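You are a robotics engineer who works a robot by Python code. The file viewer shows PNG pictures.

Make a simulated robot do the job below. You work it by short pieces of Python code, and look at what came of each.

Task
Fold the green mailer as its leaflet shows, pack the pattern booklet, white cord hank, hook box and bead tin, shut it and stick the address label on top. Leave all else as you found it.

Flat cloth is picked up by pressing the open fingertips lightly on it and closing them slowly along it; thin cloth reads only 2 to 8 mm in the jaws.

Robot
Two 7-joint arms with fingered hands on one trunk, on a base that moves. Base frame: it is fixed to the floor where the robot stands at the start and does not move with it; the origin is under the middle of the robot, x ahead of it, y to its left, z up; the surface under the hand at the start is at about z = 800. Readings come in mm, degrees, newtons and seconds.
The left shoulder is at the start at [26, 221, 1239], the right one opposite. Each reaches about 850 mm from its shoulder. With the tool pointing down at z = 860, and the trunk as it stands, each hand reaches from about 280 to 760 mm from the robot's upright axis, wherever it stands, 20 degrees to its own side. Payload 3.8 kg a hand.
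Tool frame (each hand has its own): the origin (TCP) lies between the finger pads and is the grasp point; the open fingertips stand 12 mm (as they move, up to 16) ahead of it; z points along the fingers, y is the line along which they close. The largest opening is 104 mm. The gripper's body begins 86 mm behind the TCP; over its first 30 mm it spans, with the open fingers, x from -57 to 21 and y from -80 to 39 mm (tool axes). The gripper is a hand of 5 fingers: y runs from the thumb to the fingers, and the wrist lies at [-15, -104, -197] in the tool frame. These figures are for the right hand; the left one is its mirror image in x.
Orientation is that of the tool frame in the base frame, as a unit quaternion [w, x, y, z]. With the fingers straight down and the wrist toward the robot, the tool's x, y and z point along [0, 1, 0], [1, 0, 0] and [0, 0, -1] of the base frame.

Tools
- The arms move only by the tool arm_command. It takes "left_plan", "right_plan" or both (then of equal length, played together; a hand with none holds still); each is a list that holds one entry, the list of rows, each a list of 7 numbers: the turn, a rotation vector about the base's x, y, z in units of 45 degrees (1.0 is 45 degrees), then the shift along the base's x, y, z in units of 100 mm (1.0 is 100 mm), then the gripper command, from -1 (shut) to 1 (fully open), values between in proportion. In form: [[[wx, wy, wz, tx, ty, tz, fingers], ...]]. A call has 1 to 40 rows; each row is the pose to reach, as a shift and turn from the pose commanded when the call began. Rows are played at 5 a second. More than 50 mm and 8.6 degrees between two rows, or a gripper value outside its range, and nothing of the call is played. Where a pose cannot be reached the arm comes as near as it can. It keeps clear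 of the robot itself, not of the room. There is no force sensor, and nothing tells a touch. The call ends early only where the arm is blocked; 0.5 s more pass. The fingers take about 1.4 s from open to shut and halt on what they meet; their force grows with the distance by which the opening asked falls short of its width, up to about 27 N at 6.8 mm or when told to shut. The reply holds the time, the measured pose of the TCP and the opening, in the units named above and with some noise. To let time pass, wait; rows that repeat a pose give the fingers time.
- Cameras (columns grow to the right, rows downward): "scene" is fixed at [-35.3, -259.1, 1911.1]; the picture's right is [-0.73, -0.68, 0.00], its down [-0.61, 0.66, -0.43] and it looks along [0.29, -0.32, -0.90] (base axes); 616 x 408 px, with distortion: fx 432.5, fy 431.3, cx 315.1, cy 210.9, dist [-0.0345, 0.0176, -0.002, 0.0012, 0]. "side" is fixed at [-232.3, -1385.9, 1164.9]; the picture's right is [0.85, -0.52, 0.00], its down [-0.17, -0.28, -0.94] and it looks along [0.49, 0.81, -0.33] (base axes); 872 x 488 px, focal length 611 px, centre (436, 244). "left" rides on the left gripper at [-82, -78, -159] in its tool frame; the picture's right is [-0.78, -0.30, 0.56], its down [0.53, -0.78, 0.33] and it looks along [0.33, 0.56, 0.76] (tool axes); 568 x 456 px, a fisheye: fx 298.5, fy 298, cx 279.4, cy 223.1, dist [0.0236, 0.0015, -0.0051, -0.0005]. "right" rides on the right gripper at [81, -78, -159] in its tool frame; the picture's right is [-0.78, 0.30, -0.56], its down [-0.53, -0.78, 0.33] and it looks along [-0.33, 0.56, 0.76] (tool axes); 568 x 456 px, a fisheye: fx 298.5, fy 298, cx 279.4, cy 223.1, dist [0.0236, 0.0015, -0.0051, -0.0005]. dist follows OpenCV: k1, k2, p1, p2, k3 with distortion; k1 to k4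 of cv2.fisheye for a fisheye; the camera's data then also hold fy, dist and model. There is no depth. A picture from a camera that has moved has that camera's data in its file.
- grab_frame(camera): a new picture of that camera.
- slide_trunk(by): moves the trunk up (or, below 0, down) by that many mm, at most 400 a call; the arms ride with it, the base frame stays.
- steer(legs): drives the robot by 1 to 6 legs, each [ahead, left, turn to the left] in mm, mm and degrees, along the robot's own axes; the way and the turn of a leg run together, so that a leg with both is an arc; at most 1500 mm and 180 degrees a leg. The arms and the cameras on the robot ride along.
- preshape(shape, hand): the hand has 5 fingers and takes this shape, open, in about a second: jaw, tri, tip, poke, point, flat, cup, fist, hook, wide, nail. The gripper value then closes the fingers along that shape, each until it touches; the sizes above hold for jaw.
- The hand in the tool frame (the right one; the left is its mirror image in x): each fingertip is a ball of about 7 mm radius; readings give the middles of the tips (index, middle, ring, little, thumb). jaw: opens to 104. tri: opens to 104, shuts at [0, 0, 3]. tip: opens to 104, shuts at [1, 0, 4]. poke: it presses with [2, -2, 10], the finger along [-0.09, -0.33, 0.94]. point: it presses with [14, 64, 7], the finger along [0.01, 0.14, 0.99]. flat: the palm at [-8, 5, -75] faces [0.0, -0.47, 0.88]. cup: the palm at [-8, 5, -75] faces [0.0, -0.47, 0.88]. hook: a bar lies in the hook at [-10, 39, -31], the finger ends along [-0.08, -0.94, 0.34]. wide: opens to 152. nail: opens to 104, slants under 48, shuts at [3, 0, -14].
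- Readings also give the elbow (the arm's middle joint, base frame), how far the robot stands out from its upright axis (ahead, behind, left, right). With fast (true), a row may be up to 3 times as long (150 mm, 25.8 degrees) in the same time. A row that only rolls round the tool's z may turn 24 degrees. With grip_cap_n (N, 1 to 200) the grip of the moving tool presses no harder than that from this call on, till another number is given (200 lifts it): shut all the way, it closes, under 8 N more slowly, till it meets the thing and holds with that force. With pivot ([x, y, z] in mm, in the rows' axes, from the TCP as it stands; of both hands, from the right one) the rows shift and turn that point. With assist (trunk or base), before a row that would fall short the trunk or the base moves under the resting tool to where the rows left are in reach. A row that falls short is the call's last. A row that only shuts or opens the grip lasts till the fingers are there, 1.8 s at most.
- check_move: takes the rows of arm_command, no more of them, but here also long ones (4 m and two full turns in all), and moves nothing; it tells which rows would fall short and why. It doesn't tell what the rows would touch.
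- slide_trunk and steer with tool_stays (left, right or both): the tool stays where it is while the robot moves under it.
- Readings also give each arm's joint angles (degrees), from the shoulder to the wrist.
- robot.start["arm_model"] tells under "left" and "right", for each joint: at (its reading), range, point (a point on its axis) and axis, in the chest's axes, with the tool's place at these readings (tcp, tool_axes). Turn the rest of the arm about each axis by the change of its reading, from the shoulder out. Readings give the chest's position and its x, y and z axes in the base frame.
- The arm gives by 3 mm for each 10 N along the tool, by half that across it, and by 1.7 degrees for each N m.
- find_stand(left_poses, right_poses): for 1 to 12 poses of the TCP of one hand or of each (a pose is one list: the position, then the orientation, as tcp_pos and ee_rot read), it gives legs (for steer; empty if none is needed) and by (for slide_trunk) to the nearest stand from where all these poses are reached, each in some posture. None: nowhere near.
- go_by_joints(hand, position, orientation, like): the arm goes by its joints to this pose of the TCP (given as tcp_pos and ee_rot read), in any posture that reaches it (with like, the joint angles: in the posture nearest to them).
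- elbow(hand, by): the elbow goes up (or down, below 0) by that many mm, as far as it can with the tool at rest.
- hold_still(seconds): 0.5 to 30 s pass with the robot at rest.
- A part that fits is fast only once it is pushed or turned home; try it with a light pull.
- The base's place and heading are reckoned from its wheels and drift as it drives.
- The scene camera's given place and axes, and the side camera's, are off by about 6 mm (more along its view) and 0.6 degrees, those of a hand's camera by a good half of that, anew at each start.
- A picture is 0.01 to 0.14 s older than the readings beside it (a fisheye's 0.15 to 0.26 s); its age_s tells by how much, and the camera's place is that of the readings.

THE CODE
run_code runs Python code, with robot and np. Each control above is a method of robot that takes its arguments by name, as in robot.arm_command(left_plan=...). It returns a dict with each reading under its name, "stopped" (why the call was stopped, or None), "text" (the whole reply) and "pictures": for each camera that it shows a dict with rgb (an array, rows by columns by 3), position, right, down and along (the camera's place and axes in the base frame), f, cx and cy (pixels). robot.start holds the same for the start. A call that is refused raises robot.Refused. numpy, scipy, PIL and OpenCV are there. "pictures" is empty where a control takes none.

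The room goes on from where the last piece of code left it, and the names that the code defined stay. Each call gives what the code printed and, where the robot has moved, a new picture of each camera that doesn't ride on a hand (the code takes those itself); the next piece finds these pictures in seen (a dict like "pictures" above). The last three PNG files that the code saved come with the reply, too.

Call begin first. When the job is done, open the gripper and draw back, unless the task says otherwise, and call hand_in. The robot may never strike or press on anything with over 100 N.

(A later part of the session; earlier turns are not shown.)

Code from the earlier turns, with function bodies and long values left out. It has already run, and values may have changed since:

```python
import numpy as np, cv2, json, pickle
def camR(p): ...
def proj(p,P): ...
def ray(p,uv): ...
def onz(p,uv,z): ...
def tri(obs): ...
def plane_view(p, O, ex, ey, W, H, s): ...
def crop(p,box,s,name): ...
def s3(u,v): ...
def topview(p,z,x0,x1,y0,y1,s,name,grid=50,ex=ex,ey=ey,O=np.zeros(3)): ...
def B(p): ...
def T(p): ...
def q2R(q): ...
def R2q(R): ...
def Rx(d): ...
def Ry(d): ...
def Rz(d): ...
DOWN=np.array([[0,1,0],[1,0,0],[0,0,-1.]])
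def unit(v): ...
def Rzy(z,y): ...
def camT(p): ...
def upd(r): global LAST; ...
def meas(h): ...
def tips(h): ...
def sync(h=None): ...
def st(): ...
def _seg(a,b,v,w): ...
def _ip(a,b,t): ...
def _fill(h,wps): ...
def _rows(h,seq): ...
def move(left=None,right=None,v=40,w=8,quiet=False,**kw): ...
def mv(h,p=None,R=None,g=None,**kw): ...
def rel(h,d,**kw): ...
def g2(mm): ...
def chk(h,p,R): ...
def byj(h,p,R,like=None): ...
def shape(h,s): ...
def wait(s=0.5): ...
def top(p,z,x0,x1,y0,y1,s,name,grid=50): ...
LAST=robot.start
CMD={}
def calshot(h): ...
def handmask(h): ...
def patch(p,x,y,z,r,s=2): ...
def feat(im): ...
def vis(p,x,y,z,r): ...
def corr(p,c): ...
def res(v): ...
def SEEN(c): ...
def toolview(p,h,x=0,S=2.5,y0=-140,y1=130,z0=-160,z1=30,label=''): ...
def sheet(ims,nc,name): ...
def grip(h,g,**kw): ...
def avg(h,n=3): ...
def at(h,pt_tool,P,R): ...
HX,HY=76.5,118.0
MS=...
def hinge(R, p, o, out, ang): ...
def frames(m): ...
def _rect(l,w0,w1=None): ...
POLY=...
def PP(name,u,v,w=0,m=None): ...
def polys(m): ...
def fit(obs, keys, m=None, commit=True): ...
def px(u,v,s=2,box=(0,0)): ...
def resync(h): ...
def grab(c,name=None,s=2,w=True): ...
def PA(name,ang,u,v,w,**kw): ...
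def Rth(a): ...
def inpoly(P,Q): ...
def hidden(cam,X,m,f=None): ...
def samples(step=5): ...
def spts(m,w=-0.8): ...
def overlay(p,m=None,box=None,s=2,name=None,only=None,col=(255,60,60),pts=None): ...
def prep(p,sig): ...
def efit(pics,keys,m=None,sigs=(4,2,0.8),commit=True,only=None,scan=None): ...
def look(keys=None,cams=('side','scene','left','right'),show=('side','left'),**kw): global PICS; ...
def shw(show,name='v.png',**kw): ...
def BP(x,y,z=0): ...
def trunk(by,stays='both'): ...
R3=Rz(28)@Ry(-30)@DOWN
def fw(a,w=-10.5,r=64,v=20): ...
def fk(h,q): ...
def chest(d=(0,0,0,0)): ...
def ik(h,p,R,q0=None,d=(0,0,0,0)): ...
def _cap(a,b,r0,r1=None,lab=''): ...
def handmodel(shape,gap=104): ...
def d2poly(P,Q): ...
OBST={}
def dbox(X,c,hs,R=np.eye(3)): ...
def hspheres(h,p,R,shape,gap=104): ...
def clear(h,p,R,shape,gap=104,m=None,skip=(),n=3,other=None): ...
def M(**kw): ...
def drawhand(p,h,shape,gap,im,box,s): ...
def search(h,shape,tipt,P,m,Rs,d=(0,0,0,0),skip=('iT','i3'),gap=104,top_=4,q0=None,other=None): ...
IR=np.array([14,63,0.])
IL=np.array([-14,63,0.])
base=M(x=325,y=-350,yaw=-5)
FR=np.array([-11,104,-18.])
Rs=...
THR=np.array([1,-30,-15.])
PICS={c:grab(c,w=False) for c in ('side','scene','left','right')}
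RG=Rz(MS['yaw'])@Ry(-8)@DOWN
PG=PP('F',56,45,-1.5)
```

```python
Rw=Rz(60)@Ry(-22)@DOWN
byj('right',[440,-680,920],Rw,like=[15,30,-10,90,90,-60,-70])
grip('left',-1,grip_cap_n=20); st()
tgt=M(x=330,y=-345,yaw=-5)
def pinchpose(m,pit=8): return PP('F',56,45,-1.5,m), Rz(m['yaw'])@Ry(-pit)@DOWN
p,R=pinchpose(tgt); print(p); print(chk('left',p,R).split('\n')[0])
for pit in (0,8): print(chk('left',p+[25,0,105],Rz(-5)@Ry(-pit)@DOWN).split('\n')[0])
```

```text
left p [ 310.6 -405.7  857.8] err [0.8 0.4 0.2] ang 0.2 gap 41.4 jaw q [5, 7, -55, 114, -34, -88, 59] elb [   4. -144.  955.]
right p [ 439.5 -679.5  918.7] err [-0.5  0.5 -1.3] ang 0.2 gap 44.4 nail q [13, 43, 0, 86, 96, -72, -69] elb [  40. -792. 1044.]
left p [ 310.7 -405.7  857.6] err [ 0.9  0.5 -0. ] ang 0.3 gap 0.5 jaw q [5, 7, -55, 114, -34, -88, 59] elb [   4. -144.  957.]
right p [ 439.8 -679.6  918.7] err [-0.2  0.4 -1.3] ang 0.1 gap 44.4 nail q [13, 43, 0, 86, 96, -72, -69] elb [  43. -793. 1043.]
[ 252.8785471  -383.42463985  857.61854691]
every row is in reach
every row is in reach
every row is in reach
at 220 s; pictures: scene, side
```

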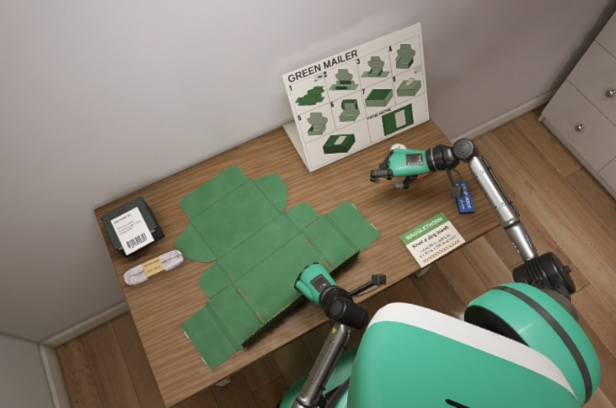

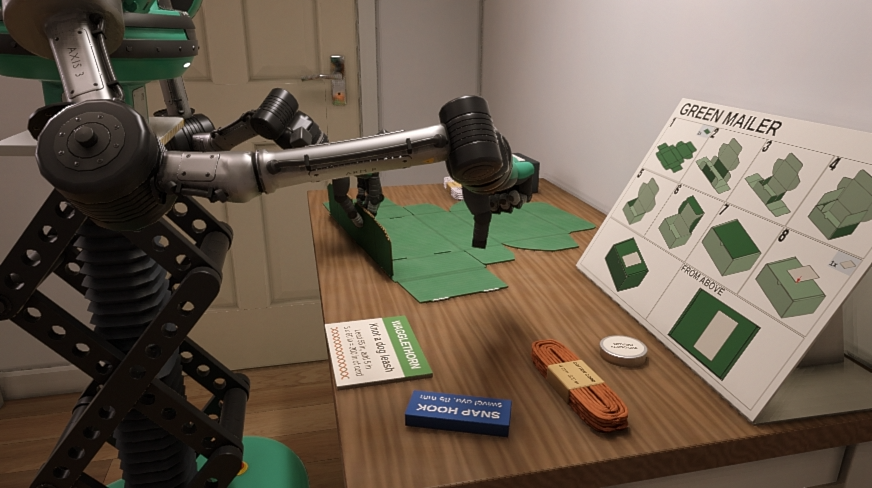

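```python
MS.update(yaw=10.5,x=377,y=-347)
wait(); PICS={c:grab(c,w=False) for c in ('side','scene','right')}; efit(list(PICS.values()),['x','y','yaw','F'],scan={'yaw':np.arange(8,14,.7)})
dy=MS['yaw']-7.8; print(dy)
move(left=[([255,-385,858],Rz(-5-dy)@Ry(-8)@DOWN)],v=8,w=2)
MS.update(tgt); 
look(['x','y','yaw','F'],cams=('side','scene','right'),show=('scene','right'),scan={'yaw':np.arange(-9,3,1.)})
```

```text
fit {'x': 378.3, 'y': -347.3, 'yaw': 10.4, 'F': 84.9} score 417.0
2.560486691049408
left p [ 255.1 -386.6  857.8] err [ 0.1 -1.6 -0.2] ang 0.4 gap 1.3 jaw q [-1, 21, -58, 128, -28, -80, 52] elb [-25. -71. 968.]
right p [ 439.7 -679.5  918.8] err [-0.3  0.5 -1.2] ang 0.1 gap 44.4 nail q [13, 43, 0, 86, 96, -72, -69] elb [  43. -793. 1043.]
fit {'x': 330.6, 'y': -333.0, 'yaw': 4.4, 'F': 87.3} score 432.1
at 223 s; pictures: scene, side, v.png
```

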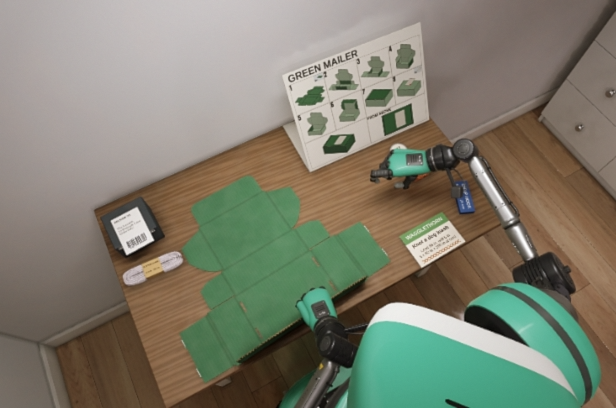

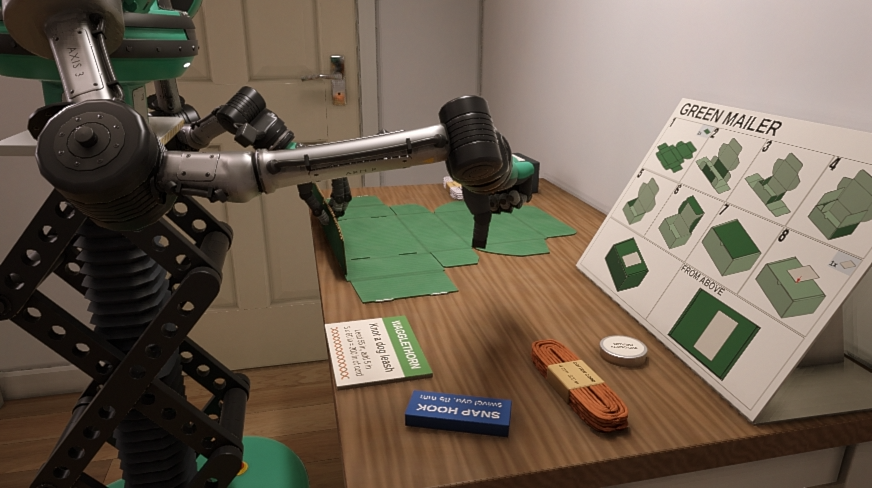

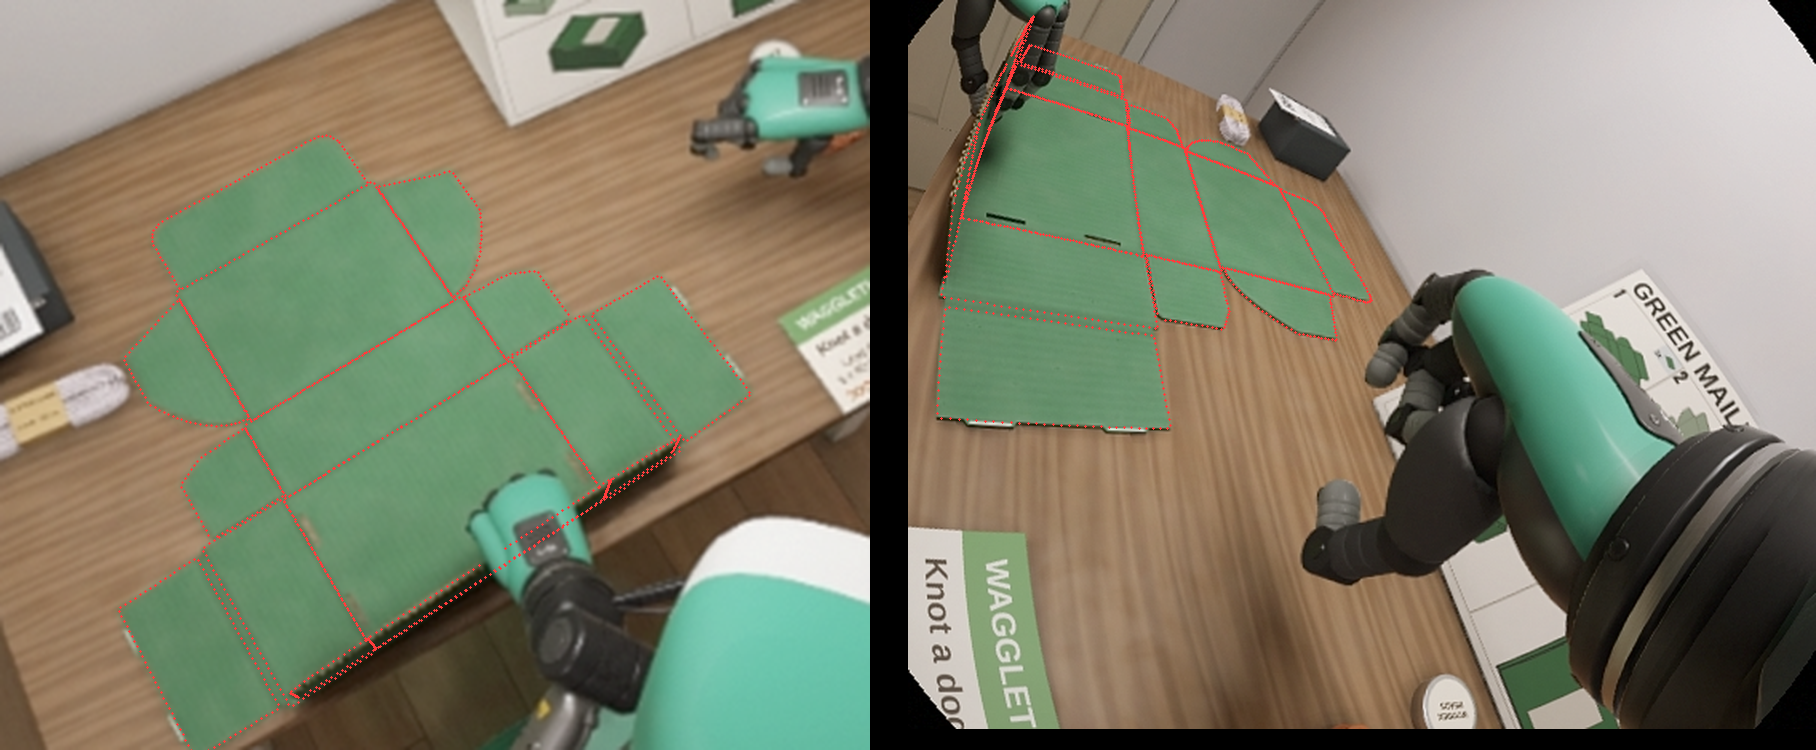

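```python
move(left=[([258,-392,900],Rz(-10)@Ry(-3)@DOWN),([272,-398,958],Rz(-12)@Ry(4)@DOWN)],v=10,w=2)
MS.update(z=885,pitch=15,x=330,y=-345,Bk=4,lid=2,yaw=2)
ps=grab('side'); crop(ps,(290,100,610,330),3.5,'b.png'); pr=grab('right','a.png')
```

```text
left p [ 272.6 -396.8  958.7] err [0.6 1.2 0.7] ang 0.1 gap 0.6 jaw q [12, 7, -49, 132, -9, -106, 34] elb [  43. -142.  964.]
right p [ 439.8 -679.5  918.7] err [-0.2  0.5 -1.3] ang 0.1 gap 44.4 nail q [13, 43, 0, 85, 96, -72, -69] elb [  43. -793. 1043.]
at 226 s; pictures: scene, side, b.png, a.png
```

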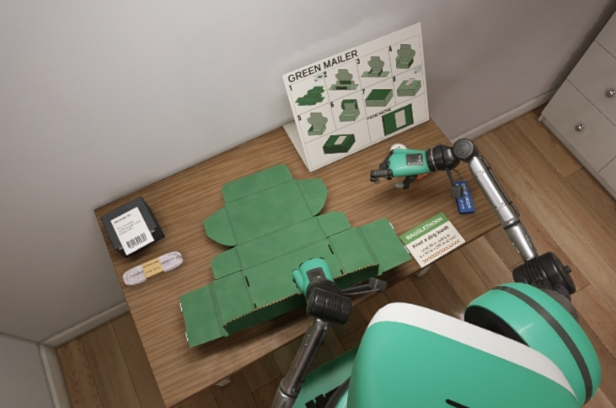

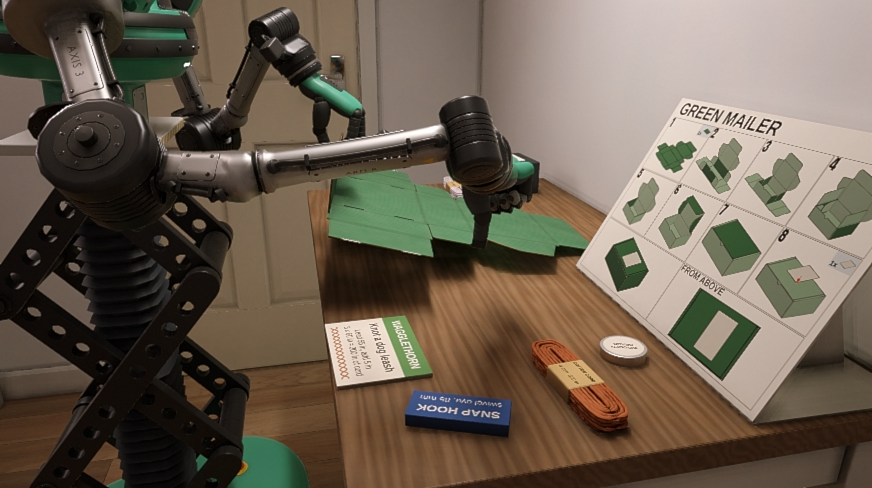

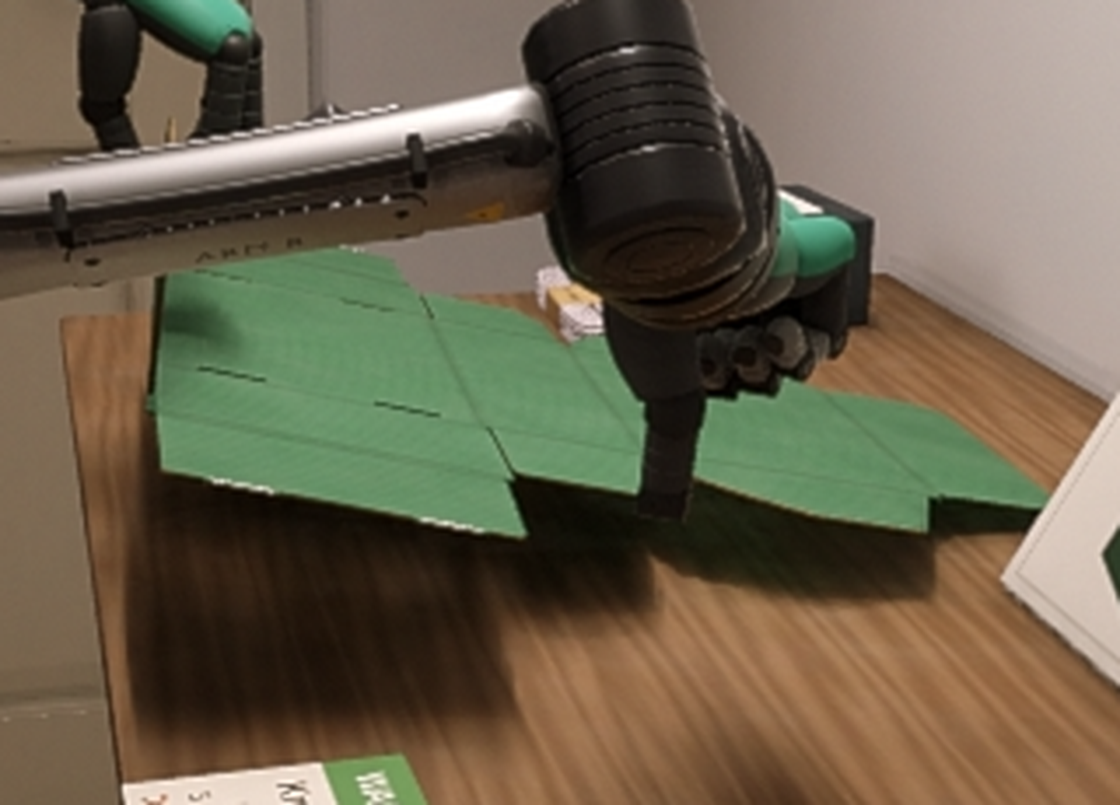

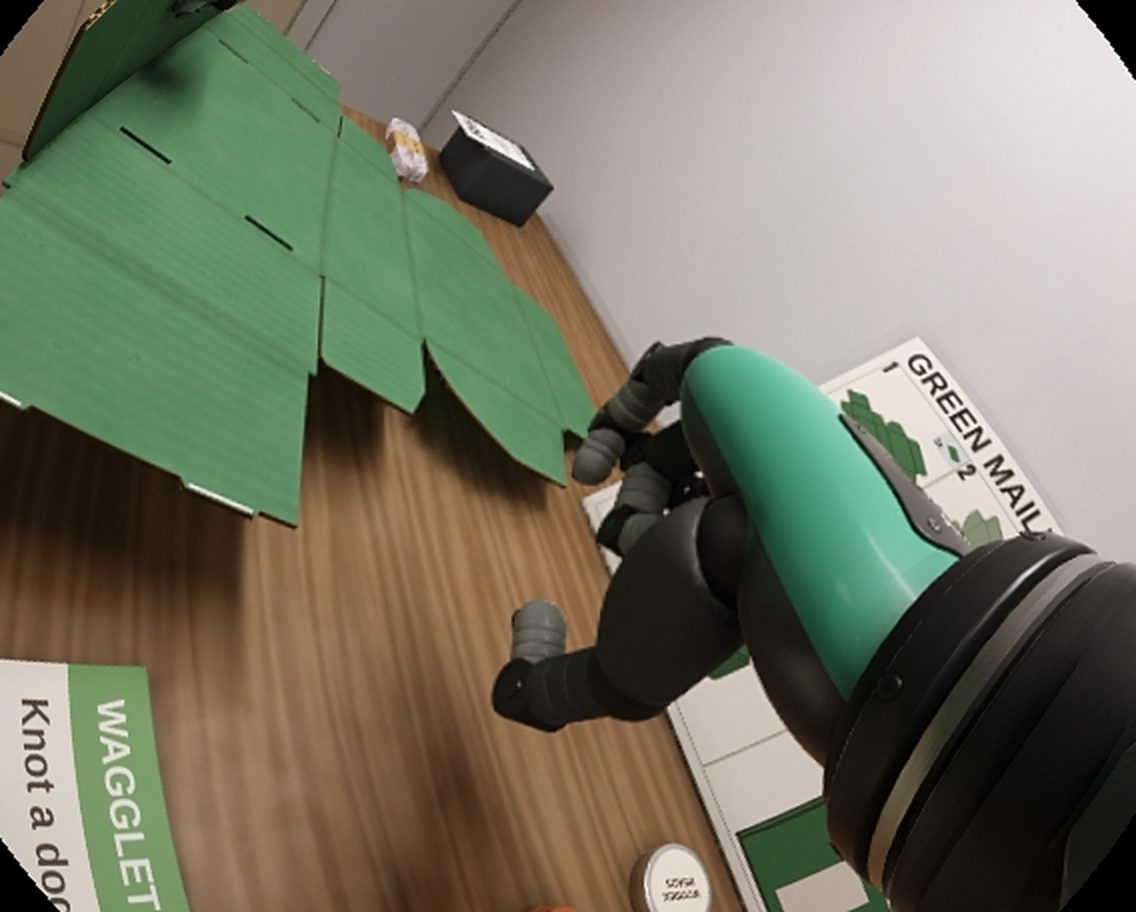

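```python
bx=(290,100)
obs=[(pr,px(146,146),'base',(-40,-111.7)),(pr,px(268,233),'base',(40,-111.7)),(pr,px(323,276),'base',(HX,-HY+1)),(pr,px(425,341),'lid',(0,-107)),(pr,px(567,485),'dR',(70,117)),(pr,px(298,526),'iR',(76,70.5)),
(ps,px(232,374,3.5,bx),'base',(-40,-111.7)),(ps,px(406,409,3.5,bx),'base',(40,-111.7)),(ps,px(526,538,3.5,bx),'iR',(76,70.5)),(ps,px(160,467,3.5,bx),'iR',(76,-70.5)),(ps,px(927,531,3.5,bx),'dR',(70,117)),(ps,px(420,294,3.5,bx),'eBL',(72,-3))]
fit(obs,['x','y','z','yaw','pitch','roll','Bk','lid'])
look(['x','y','z','yaw','pitch','roll','Bk','lid','F'],cams=('side','scene','right'),show=('scene','right'),sigs=(2,0.8))
print(PP('dR',70,65),PP('dR',70,117),PP('dR',58,85),PP('tuck',74,0))
```

```text
{'x': 341.4, 'y': -364.6, 'z': 886.5, 'yaw': -6.7, 'pitch': 15.6, 'roll': -1.6, 'Bk': 1.9, 'lid': 4.3} res [ 1.7 -0.6  1.5  0.7 -0.5  0.7 -1.9 -2.3  1.6 -1.5  5.5  0.6 -1.6 -0.1
 -1.8  1.5 -4.4  3.3 -4.3  0.2 -1.3  2.2  1.7  0.2]
fit {'x': 342.1, 'y': -363.5, 'z': 885.2, 'yaw': -7.5, 'pitch': 13.6, 'roll': -1.5, 'Bk': 0.6, 'lid': 1.8, 'F': 85.8} score 420.7
[ 532.73420895 -566.80559112  841.42836952] [ 583.31238564 -573.37207603  831.29282226] [ 553.67071329 -557.42723077  837.22014626] [ 708.77993418 -411.23775303  805.96288799]
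at 227 s; pictures: scene, side, v.png
```

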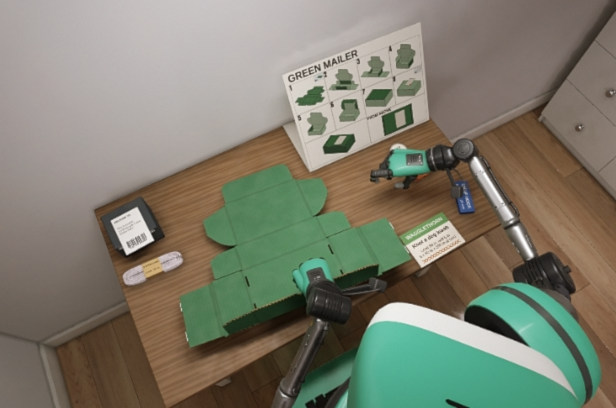

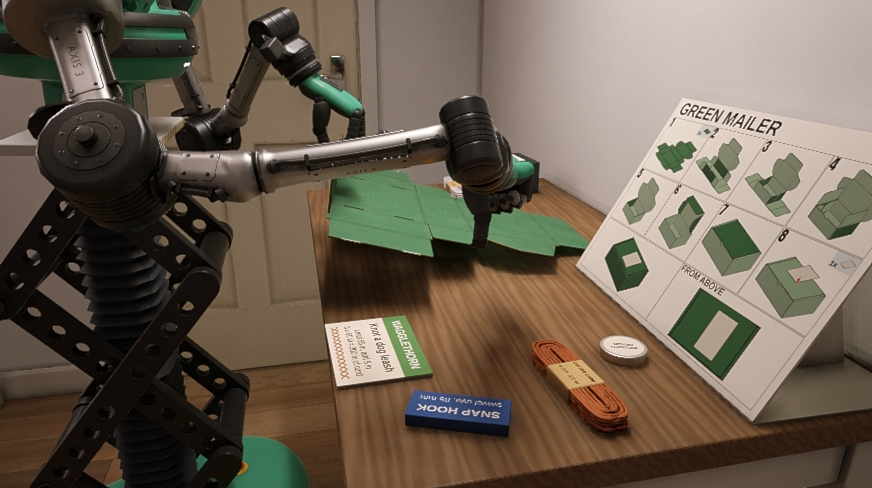

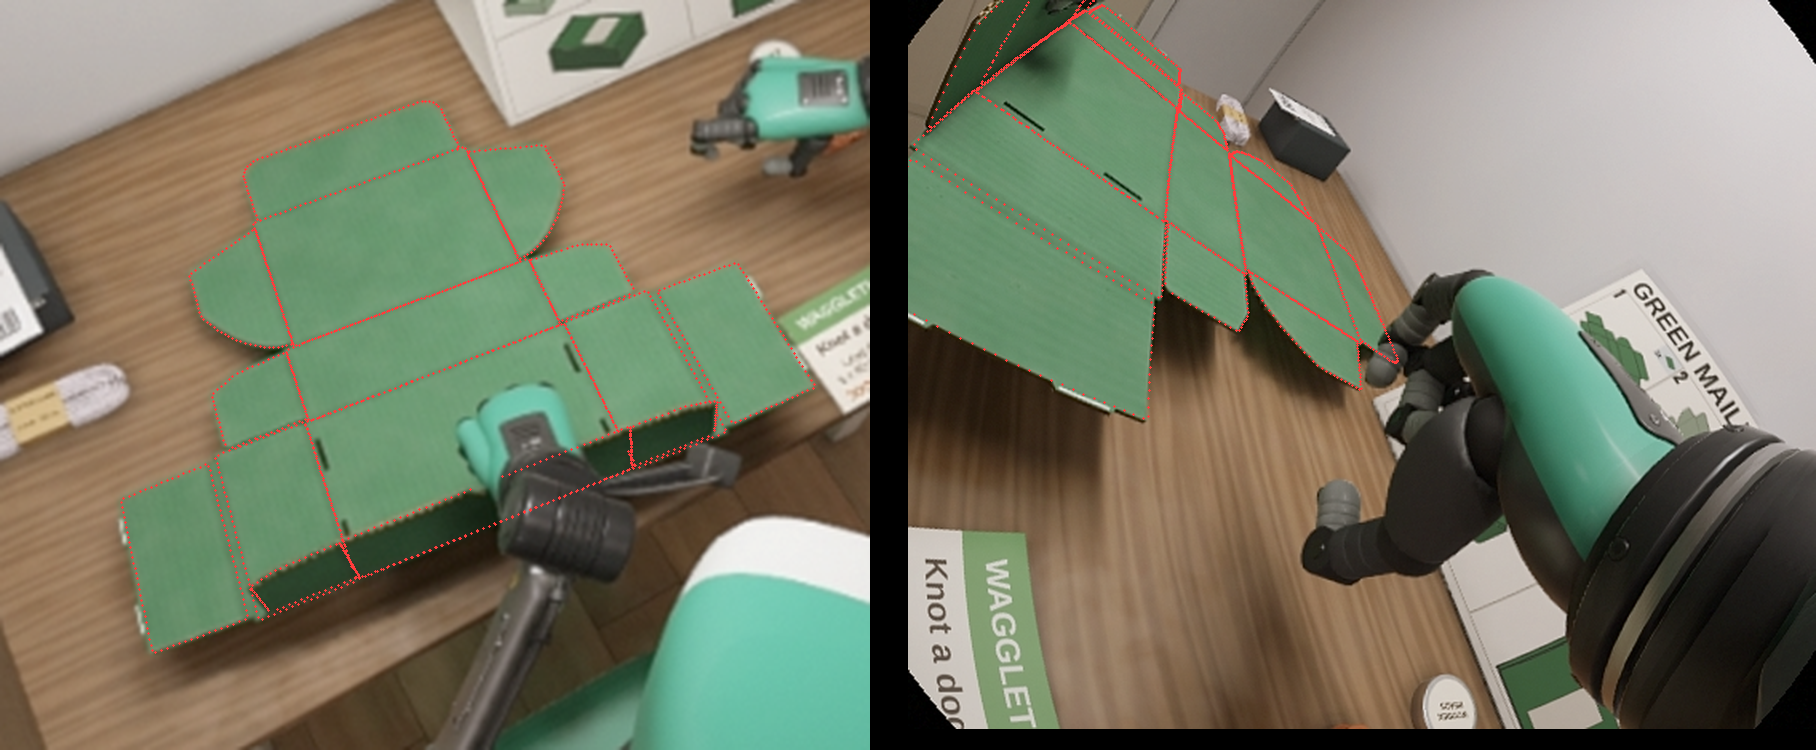

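```python
THR=np.array(LAST['right_fingertips'][4]); print(THR)
Rw=Rz(64)@Ry(-28)@DOWN
Pin=PP('dR',57,84,-13.5); Pout=PP('dR',90,78,-13.5)
wps=[(at('right',THR,Pout+[0,0,50],Rw),Rw),(at('right',THR,Pout,Rw),Rw),(at('right',THR,Pin,Rw),Rw)]
q=None; good=True
for p,R in wps:
    q,e,_=ik('right',p,R,q); c=clear('right',p,R,'nail',44); print(c,q.round(),round(e)); good&=e<2 and c[0][0]>-2
if good:
    move(right=wps[:2],v=25,quiet=True); move(right=wps[2:],v=10); print(tips('right')[4].round(1),Pin.round(1))
    look(None,cams=('side','scene','right'),show=('scene','right'))
```

```text
[  1.  -30.6 -15.8]
[(33.0, 'dR', 'tT'), (61.7, 'table', 't2'), (70.4, 'lid', 'iT')] [ 41.  24. -19.  50.  95. -66. -84.] 0
[(9.9, 'dR', 'iT'), (11.7, 'table', 't2'), (31.5, 'lid', 'i2')] [ 45.  19. -18.  35.  96. -66. -96.] 0
[(-0.8, 'dR', 't2'), (9.7, 'table', 't2'), (11.1, 'lid', 'iT')] [ 47.  16. -19.  32.  95. -64. -96.] 0
left p [ 272.6 -396.8  958.3] err [0.6 1.2 0.3] ang 0.1 gap 1.0 jaw q [12, 7, -49, 132, -9, -106, 34] elb [  45. -142.  966.]
right p [ 567.3 -526.5  823.6] err [ 1.1 -0.7 -1. ] ang 0.3 gap 44.4 nail q [47, 14, -14, 31, 90, -65, -96] elb [ 196. -662. 1064.]
[ 551.2 -557.   823.4] [ 550.2 -556.3  824.2]
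at 231 s; pictures: scene, side, v.png
```

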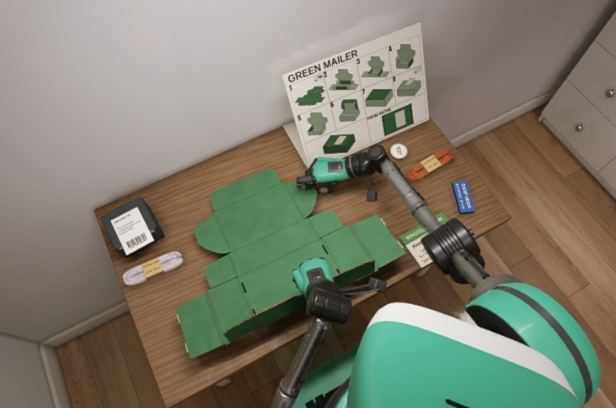

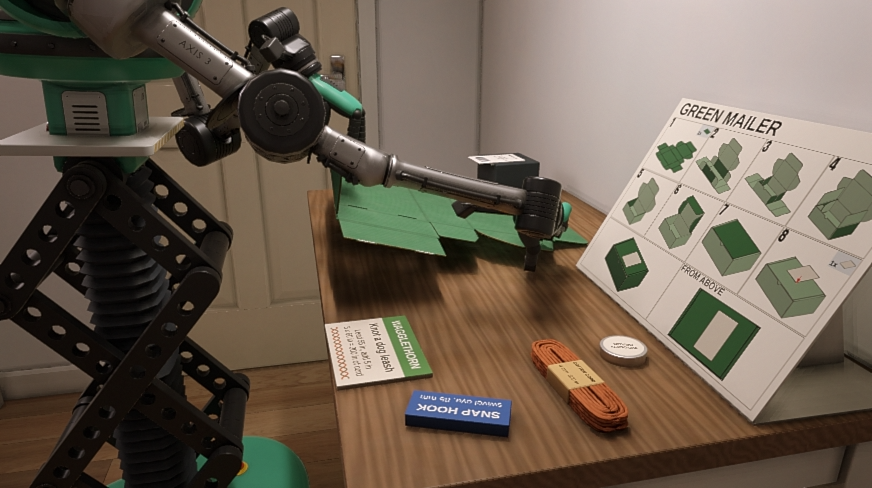

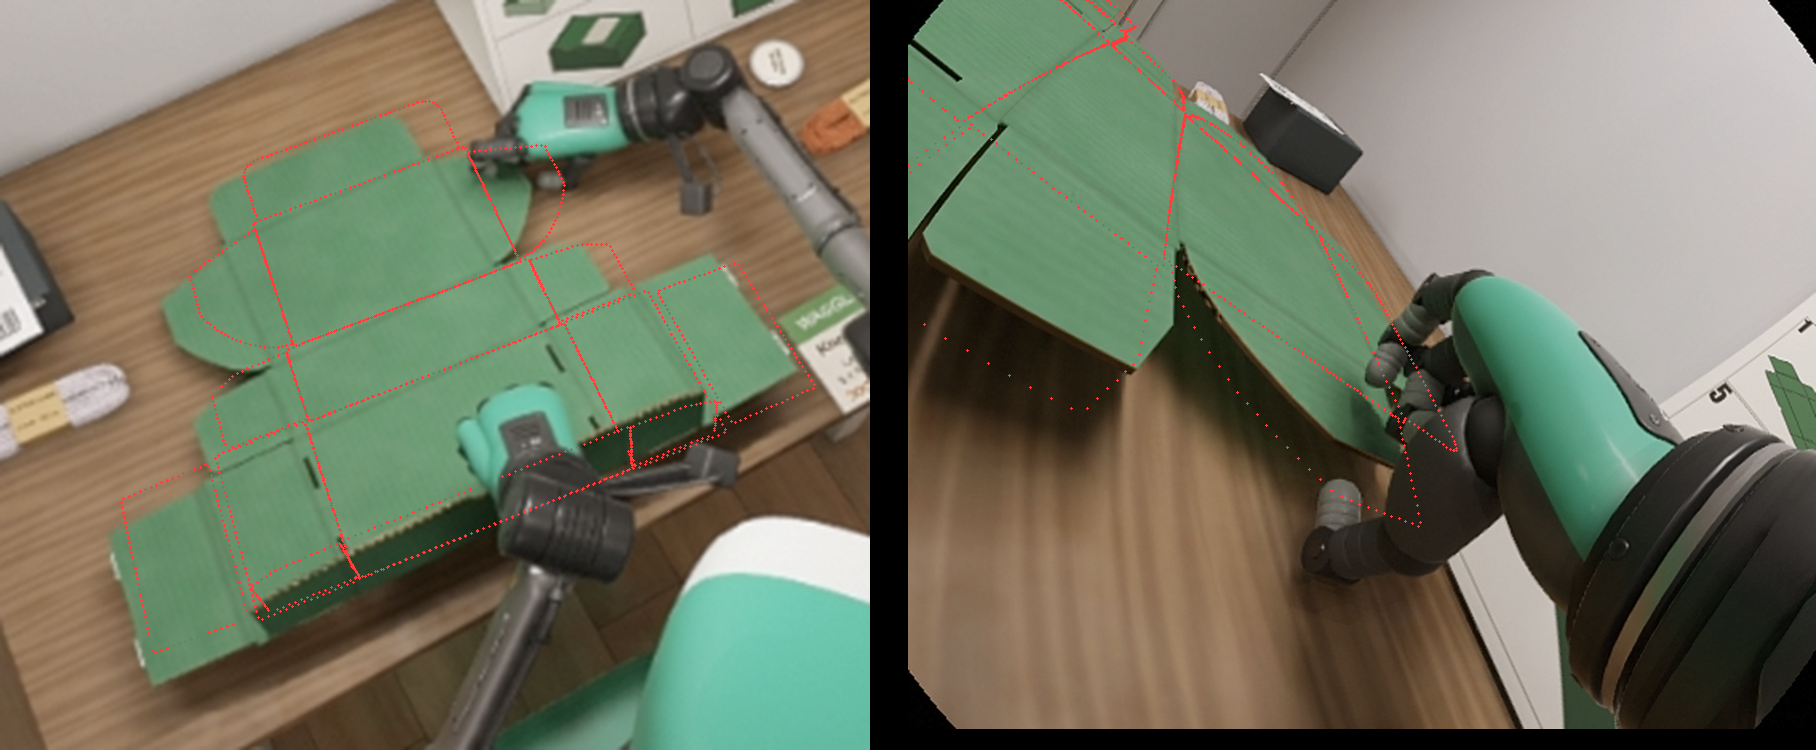

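```python
MS.update(yaw=-2,y=-354)
efit(list(PICS.values()),['x','y','z','yaw','pitch','roll','Bk','lid','F'],scan={'yaw':np.arange(-5,3,.7)})
def armclear(e,w,m=None):
    X=np.linspace(e,w,14); r=np.linspace(45,30,14); r[0]=58; f=frames(m or MS); out=[]
    for k,P in POLY.items():
        Rk,pk=f[k]; Q=(X-pk)@Rk; d=np.hypot(d2poly(P,Q[:,:2]),Q[:,2]+1.5)-1.5-r; out.append((round(float(d.min()),1),k))
    for k,o in OBST.items(): out.append((round(float((dbox(X,*o)-r).min()),1),k))
    return sorted(out)[:2]
def wristp(h,p,R): return p+R@[-15 if h=='right' else 15,-104,-197]
print(clear('right',*meas('right'),'nail',44,n=5),armclear(T(LAST['right_elbow']),wristp('right',*meas('right'))))
print(PP('dR',70,65),PP('dR',70,117),tips('right')[4])
shw(('side','right'))
```

```text
fit {'x': 341.3, 'y': -353.4, 'z': 885.9, 'yaw': -2.5, 'pitch': 13.0, 'roll': -0.5, 'Bk': -1.9, 'lid': 3.5, 'F': 85.1} score 335.7
[(8.9, 'table', 't2'), (10.2, 'dR', 'iT'), (30.6, 'lid', 'i2'), (41.6, 'iR', 'cam'), (46.0, 'leaflet', 'l1')] [(87.4, 'iR'), (110.1, 'eFR')]
[ 547.53483627 -539.70453769  837.08678811] [ 598.45790868 -541.93587803  826.79787093] [ 551.21345219 -557.20562144  823.27855239]
at 231 s; pictures: v.png
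```

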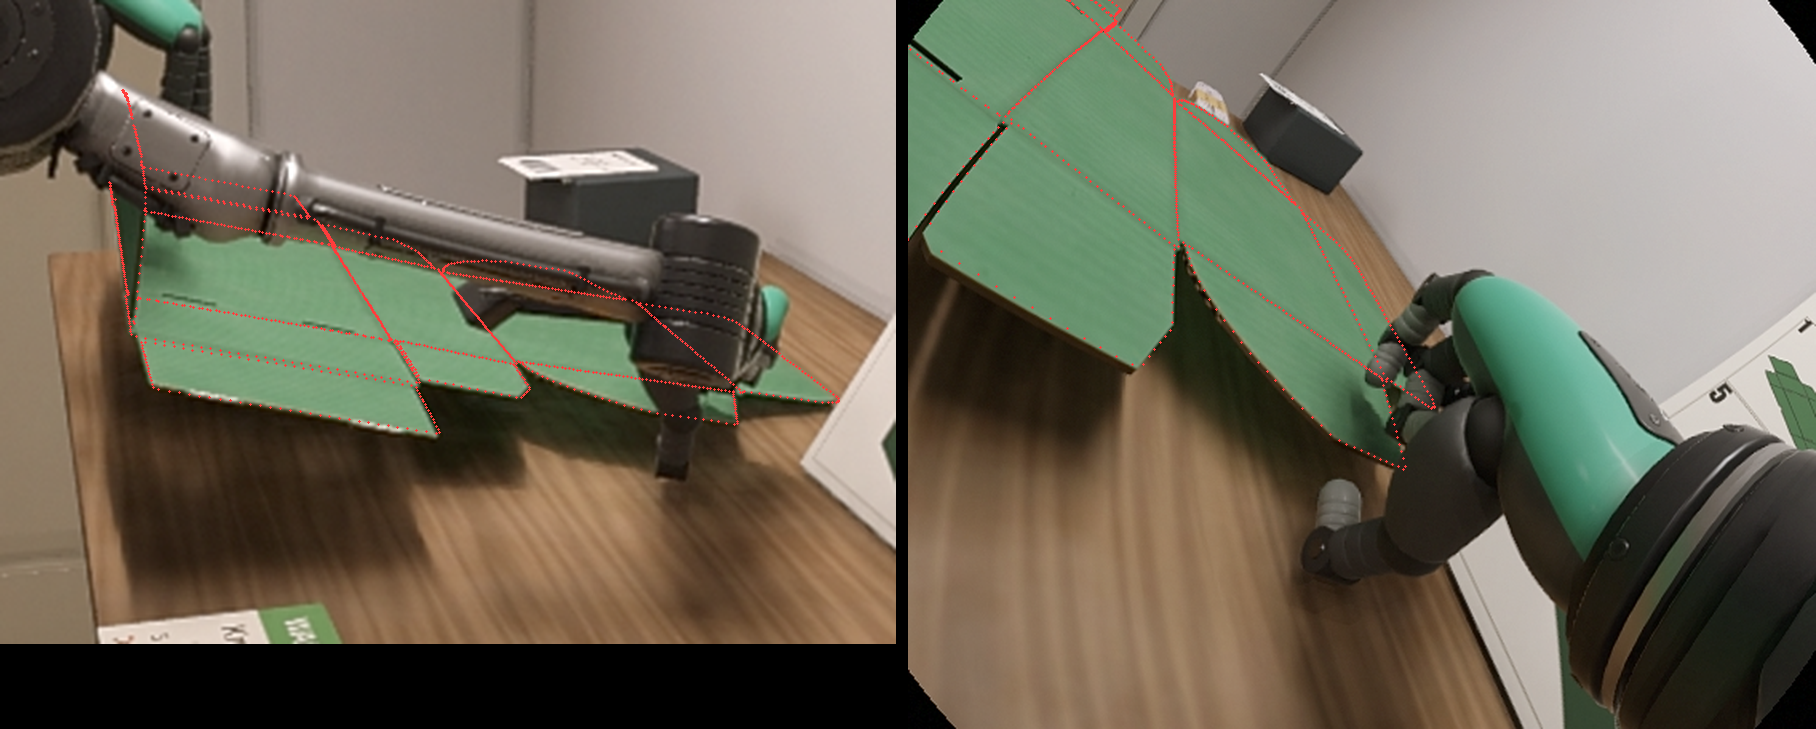

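```python
wait(2); PICS={c:grab(c,w=False) for c in ('side','scene','right')}; efit(list(PICS.values()),['x','y','z','yaw','pitch','roll','Bk','lid'],sigs=(2,.8))
print(LAST['left_fingertips'],LAST['left_finger_gap'])
Pin=PP('dR',58,80,-14); p=at('right',THR,Pin,Rw); print(clear('right',p,Rw,'nail',44),ik('right',p,Rw)[:2])
move(right=[(p,Rw)],v=8); print(tips('right')[4].round(1),Pin.round(1))
look(None,cams=('side','scene','right'),show=('scene','right'))
```

```text
fit {'x': 341.3, 'y': -353.5, 'z': 885.8, 'yaw': -2.5, 'pitch': 13.0, 'roll': -0.5, 'Bk': -1.9, 'lid': 3.4} score 335.3
[[-2.0, 5.4, 3.0], [10.9, 4.0, 3.4], [29.1, 1.0, 0.4], [41.4, 2.1, -11.5], [0.8, -8.7, 2.5]] 1.1
[(-0.6, 'dR', 't2'), (5.9, 'table', 't2'), (11.4, 'lid', 'iT')] (array([ 50.78881055,  10.13955358, -14.55323866,  24.22938499,
        89.31724688, -62.69687648, -98.86889281]), 0.002412333469704482)
left p [ 272.6 -396.7  958.3] err [0.6 1.3 0.3] ang 0.2 gap 0.4 jaw q [12, 7, -49, 131, -9, -106, 34] elb [  45. -142.  966.]
right p [ 575.1 -498.5  821.3] err [-0.9 -0.7  0.6] ang 0.3 gap 44.4 nail q [50, 10, -14, 25, 89, -63, -98] elb [ 207. -639. 1077.]
[ 559.1 -529.   821.1] [ 560.  -528.3  820.3]
at 234 s; pictures: scene, side, v.png
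```

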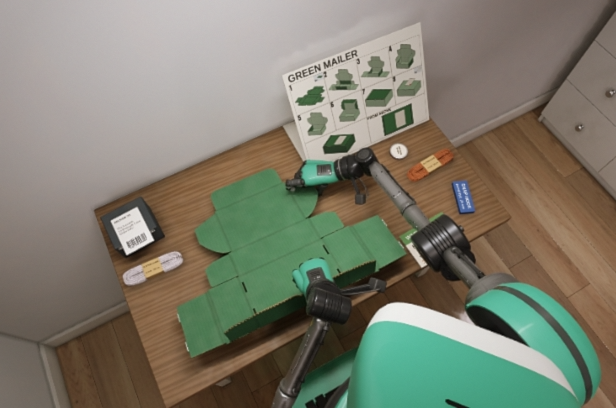

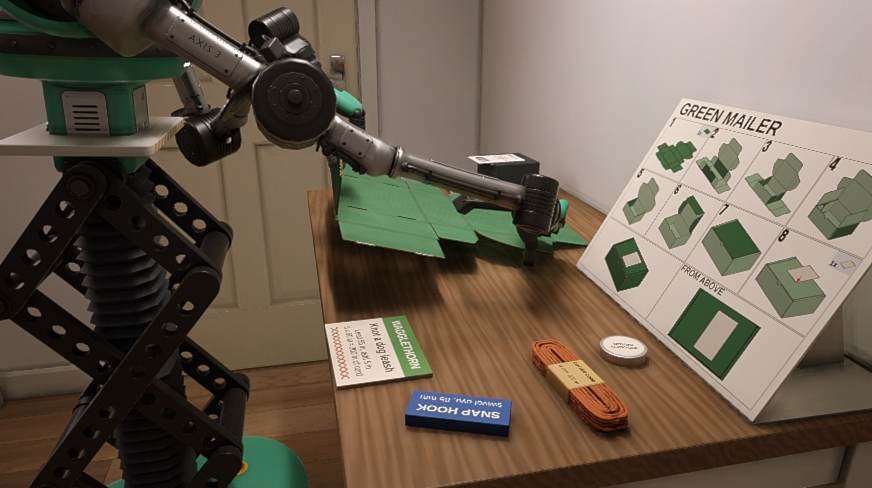

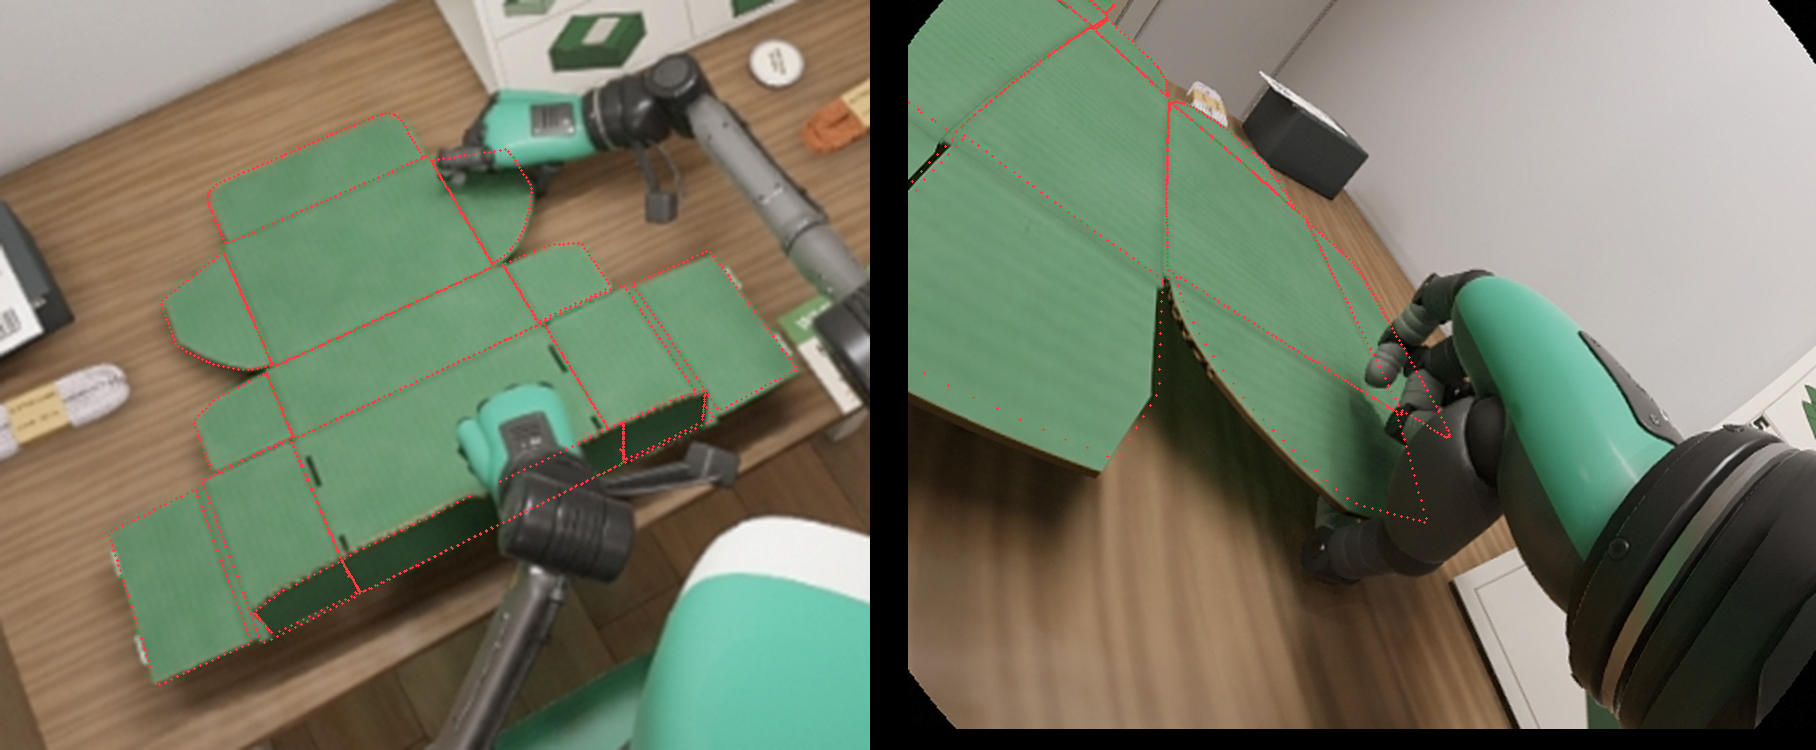

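```python
base=M(x=331,y=-354,z=803.3,yaw=-2.5,pitch=0,roll=0,F=90,Bk=0,lid=0,dR=0)
def lidpose(a,m0,u=57,v=82,kl=18,kd=18):
    f=min(1,a/40); m={**m0,'Bk':a,'lid':kl*f,'dR':kd*f}; P=PP('dR',u,v,-10.5,m)
    R=Rz(m0['yaw'])@Ry(-min((a+kl*f)*0.75,72))@Rz(68)@Ry(-27-8*f)@DOWN; return at('right',THR,P,R),R,m
p,R,m=lidpose(9,base); pp=PP('F',56,45,-1.5,base); print(pp,p)
move(left=[(pp+[9,0,50],Rz(-8)@Ry(-2)@DOWN),(pp+[0,0,-2],Rz(-6)@Ry(-8)@DOWN)],right=[(CMD['right'][0]*.5+p*.5,Rw),(p,R)],v=8,w=2)
MS.update(m)
look(['x','y','yaw','Bk','lid','dR','F'],cams=('side','scene','right'),show=('scene','right'))
```

```text
[ 252.70984344 -395.62464878  857.7       ] [ 573.24882454 -497.64443574  830.97071746]
left p [ 254.  -394.6  856.3] err [1.3 1.  0.6] ang 0.2 gap 0.2 jaw q [0, 19, -59, 126, -29, -82, 54] elb [-23. -82. 964.]
right p [ 572.9 -495.8  830.8] err [-0.4  1.8 -0.2] ang 0.3 gap 44.4 nail q [42, 12, -12, 38, 91, -62, -104] elb [ 178. -649. 1047.]
fit {'x': 332.9, 'y': -344.2, 'yaw': 2.7, 'Bk': 1.2, 'lid': 8.9, 'dR': -8.1, 'F': 83.2} score 301.3
at 238 s; pictures: scene, side, v.png
```

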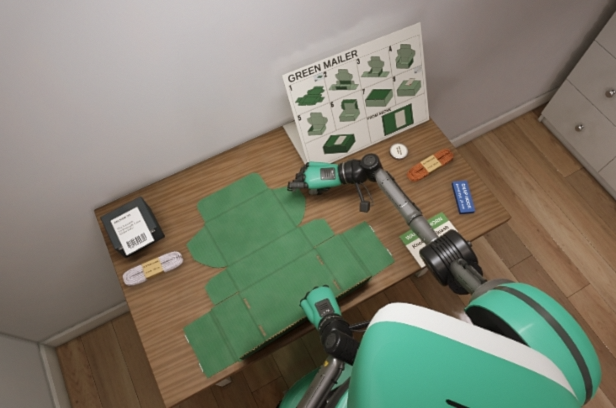

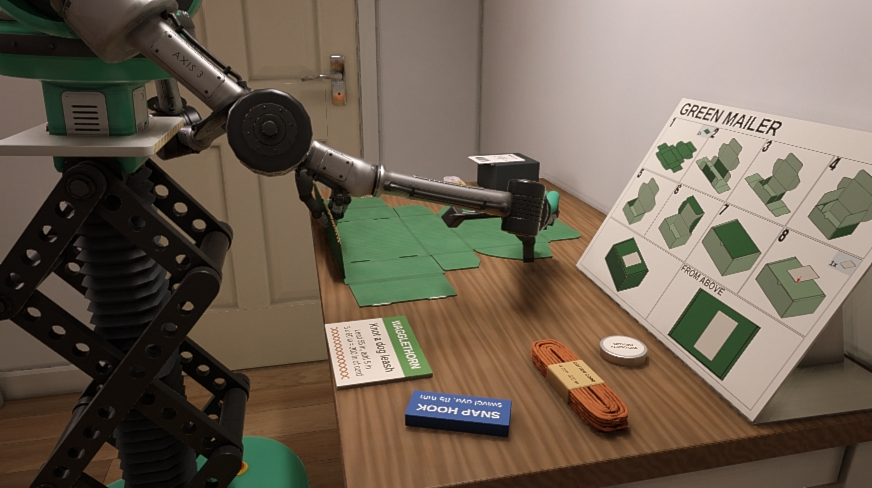

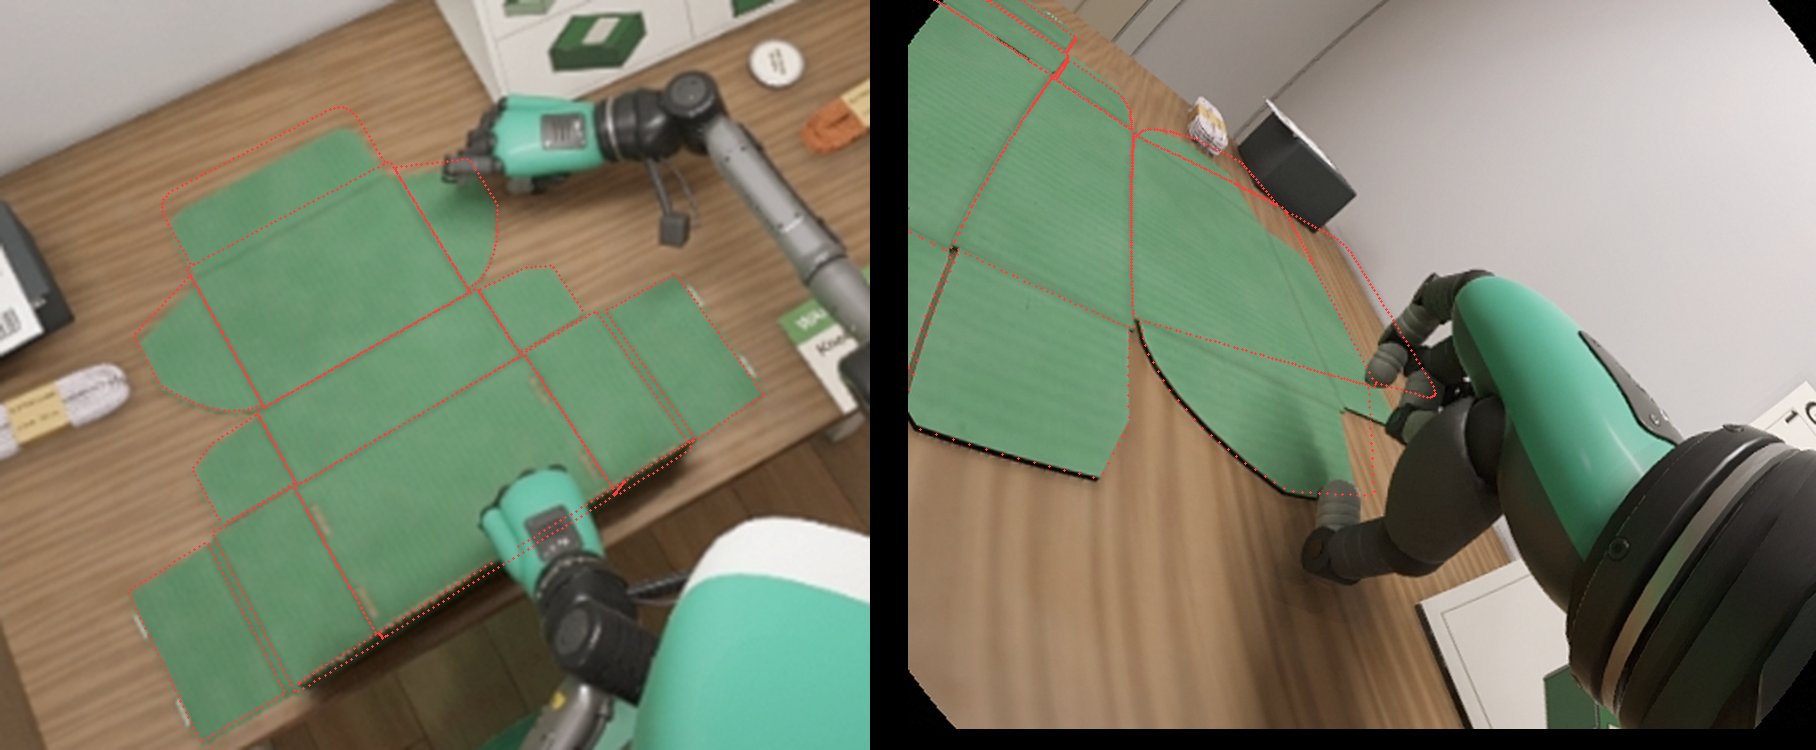

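```python
MS.update(Bk=0,lid=0,dR=0); efit(list(PICS.values()),['x','y','yaw','F'])
FLm=np.array([11,104,-18.])
for a,l in ((105,18),(132,8)):
  m={**base,'Bk':a,'lid':l,'F':92}
  for bx_ in (0,15):
    Rs=[((y,p,r),Rz(-2.5+y)@Ry(-p)@Rx(r)@DOWN) for y in (-45,-30,-15,0) for p in (-25,-20,-15,-10,-5,0) for r in (0,)]
    print(a,bx_); search('left','flat',FLm,PP('base',bx_,-25,7,m),m,Rs,skip=('mT','m3','iT','i3','rT','r3','m2'),top_=3)
m={**base,'Bk':105,'lid':18,'F':92}
for bx_ in (-20,-5):
    Rs=[((y,p),Rz(-2.5+y)@Ry(-p)@DOWN) for y in (-90,-75,-60,-45) for p in (0,8,15)]
    print('point',bx_); search('left','point',IL,PP('base',bx_,-45,7,m),m,Rs,top_=3)
```

```text
fit {'x': 332.3, 'y': -343.7, 'yaw': 3.1, 'F': 83.8} score 346.2
105 0
   (0, -20, 0) (-0.5, 'F', 't2') [2, 10, -48, 119, -6, -100, 45]
   (0, -25, 0) (-2.0, 'tuck', 'wrist') [4, 7, -45, 117, -2, -105, 43]
   (-15, -25, 0) (-6.9, 'tuck', 'wrist') [8, 16, -46, 120, 9, -102, 33]
105 15
   (0, -20, 0) (3.3, 'table', 'mT') [4, 9, -47, 117, -5, -100, 44]
   (-15, -20, 0) (0.9, 'tuck', 'wrist') [7, 17, -46, 120, 6, -96, 33]
   (0, -15, 0) (0.0, 'F', 't1') [2, 12, -49, 118, -9, -94, 47]
132 0
   (0, -5, 0) (-9.0, 'F', 'l1') [-3, 17, -56, 120, -21, -84, 54]
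   (0, 0, 0) (-10.8, 'F', 'i1') [-4, 19, -58, 119, -27, -80, 59]
   (-15, -5, 0) (-12.5, 'tuck', 'wrist') [0, 29, -54, 125, -8, -76, 44]
132 15
   (0, 0, 0) (-11.1, 'F', 'palm') [-2, 18, -57, 118, -25, -79, 58]
   (-15, 0, 0) (-12.0, 'F', 'palm') [1, 30, -55, 123, -12, -70, 47]
   (0, -25, 0) (-12.4, 'lid', 'palm') [6, 6, -44, 115, -1, -105, 42]
point -20
   (-60, 8) (-0.9, 'F', 't1') [23, 49, -61, 115, 45, -36, -7]
   (-60, 15) (-5.5, 'F', 't1') [28, 53, -71, 113, 46, -21, -5]
   (-60, 0) (-5.8, 'tuck', 'wrist') [17, 41, -51, 116, 42, -54, -10]
point -5
   (-60, 8) (3.3, 'table', 'iT') [21, 47, -57, 113, 48, -38, -11]
   (-60, 15) (2.4, 'F', 'flange') [28, 51, -69, 111, 51, -22, -10]
   (-45, 0) (-0.0, 'F', 't1') [16, 41, -54, 119, 26, -56, 14]
at 238 s; pictures: none, as the robot has not moved
```

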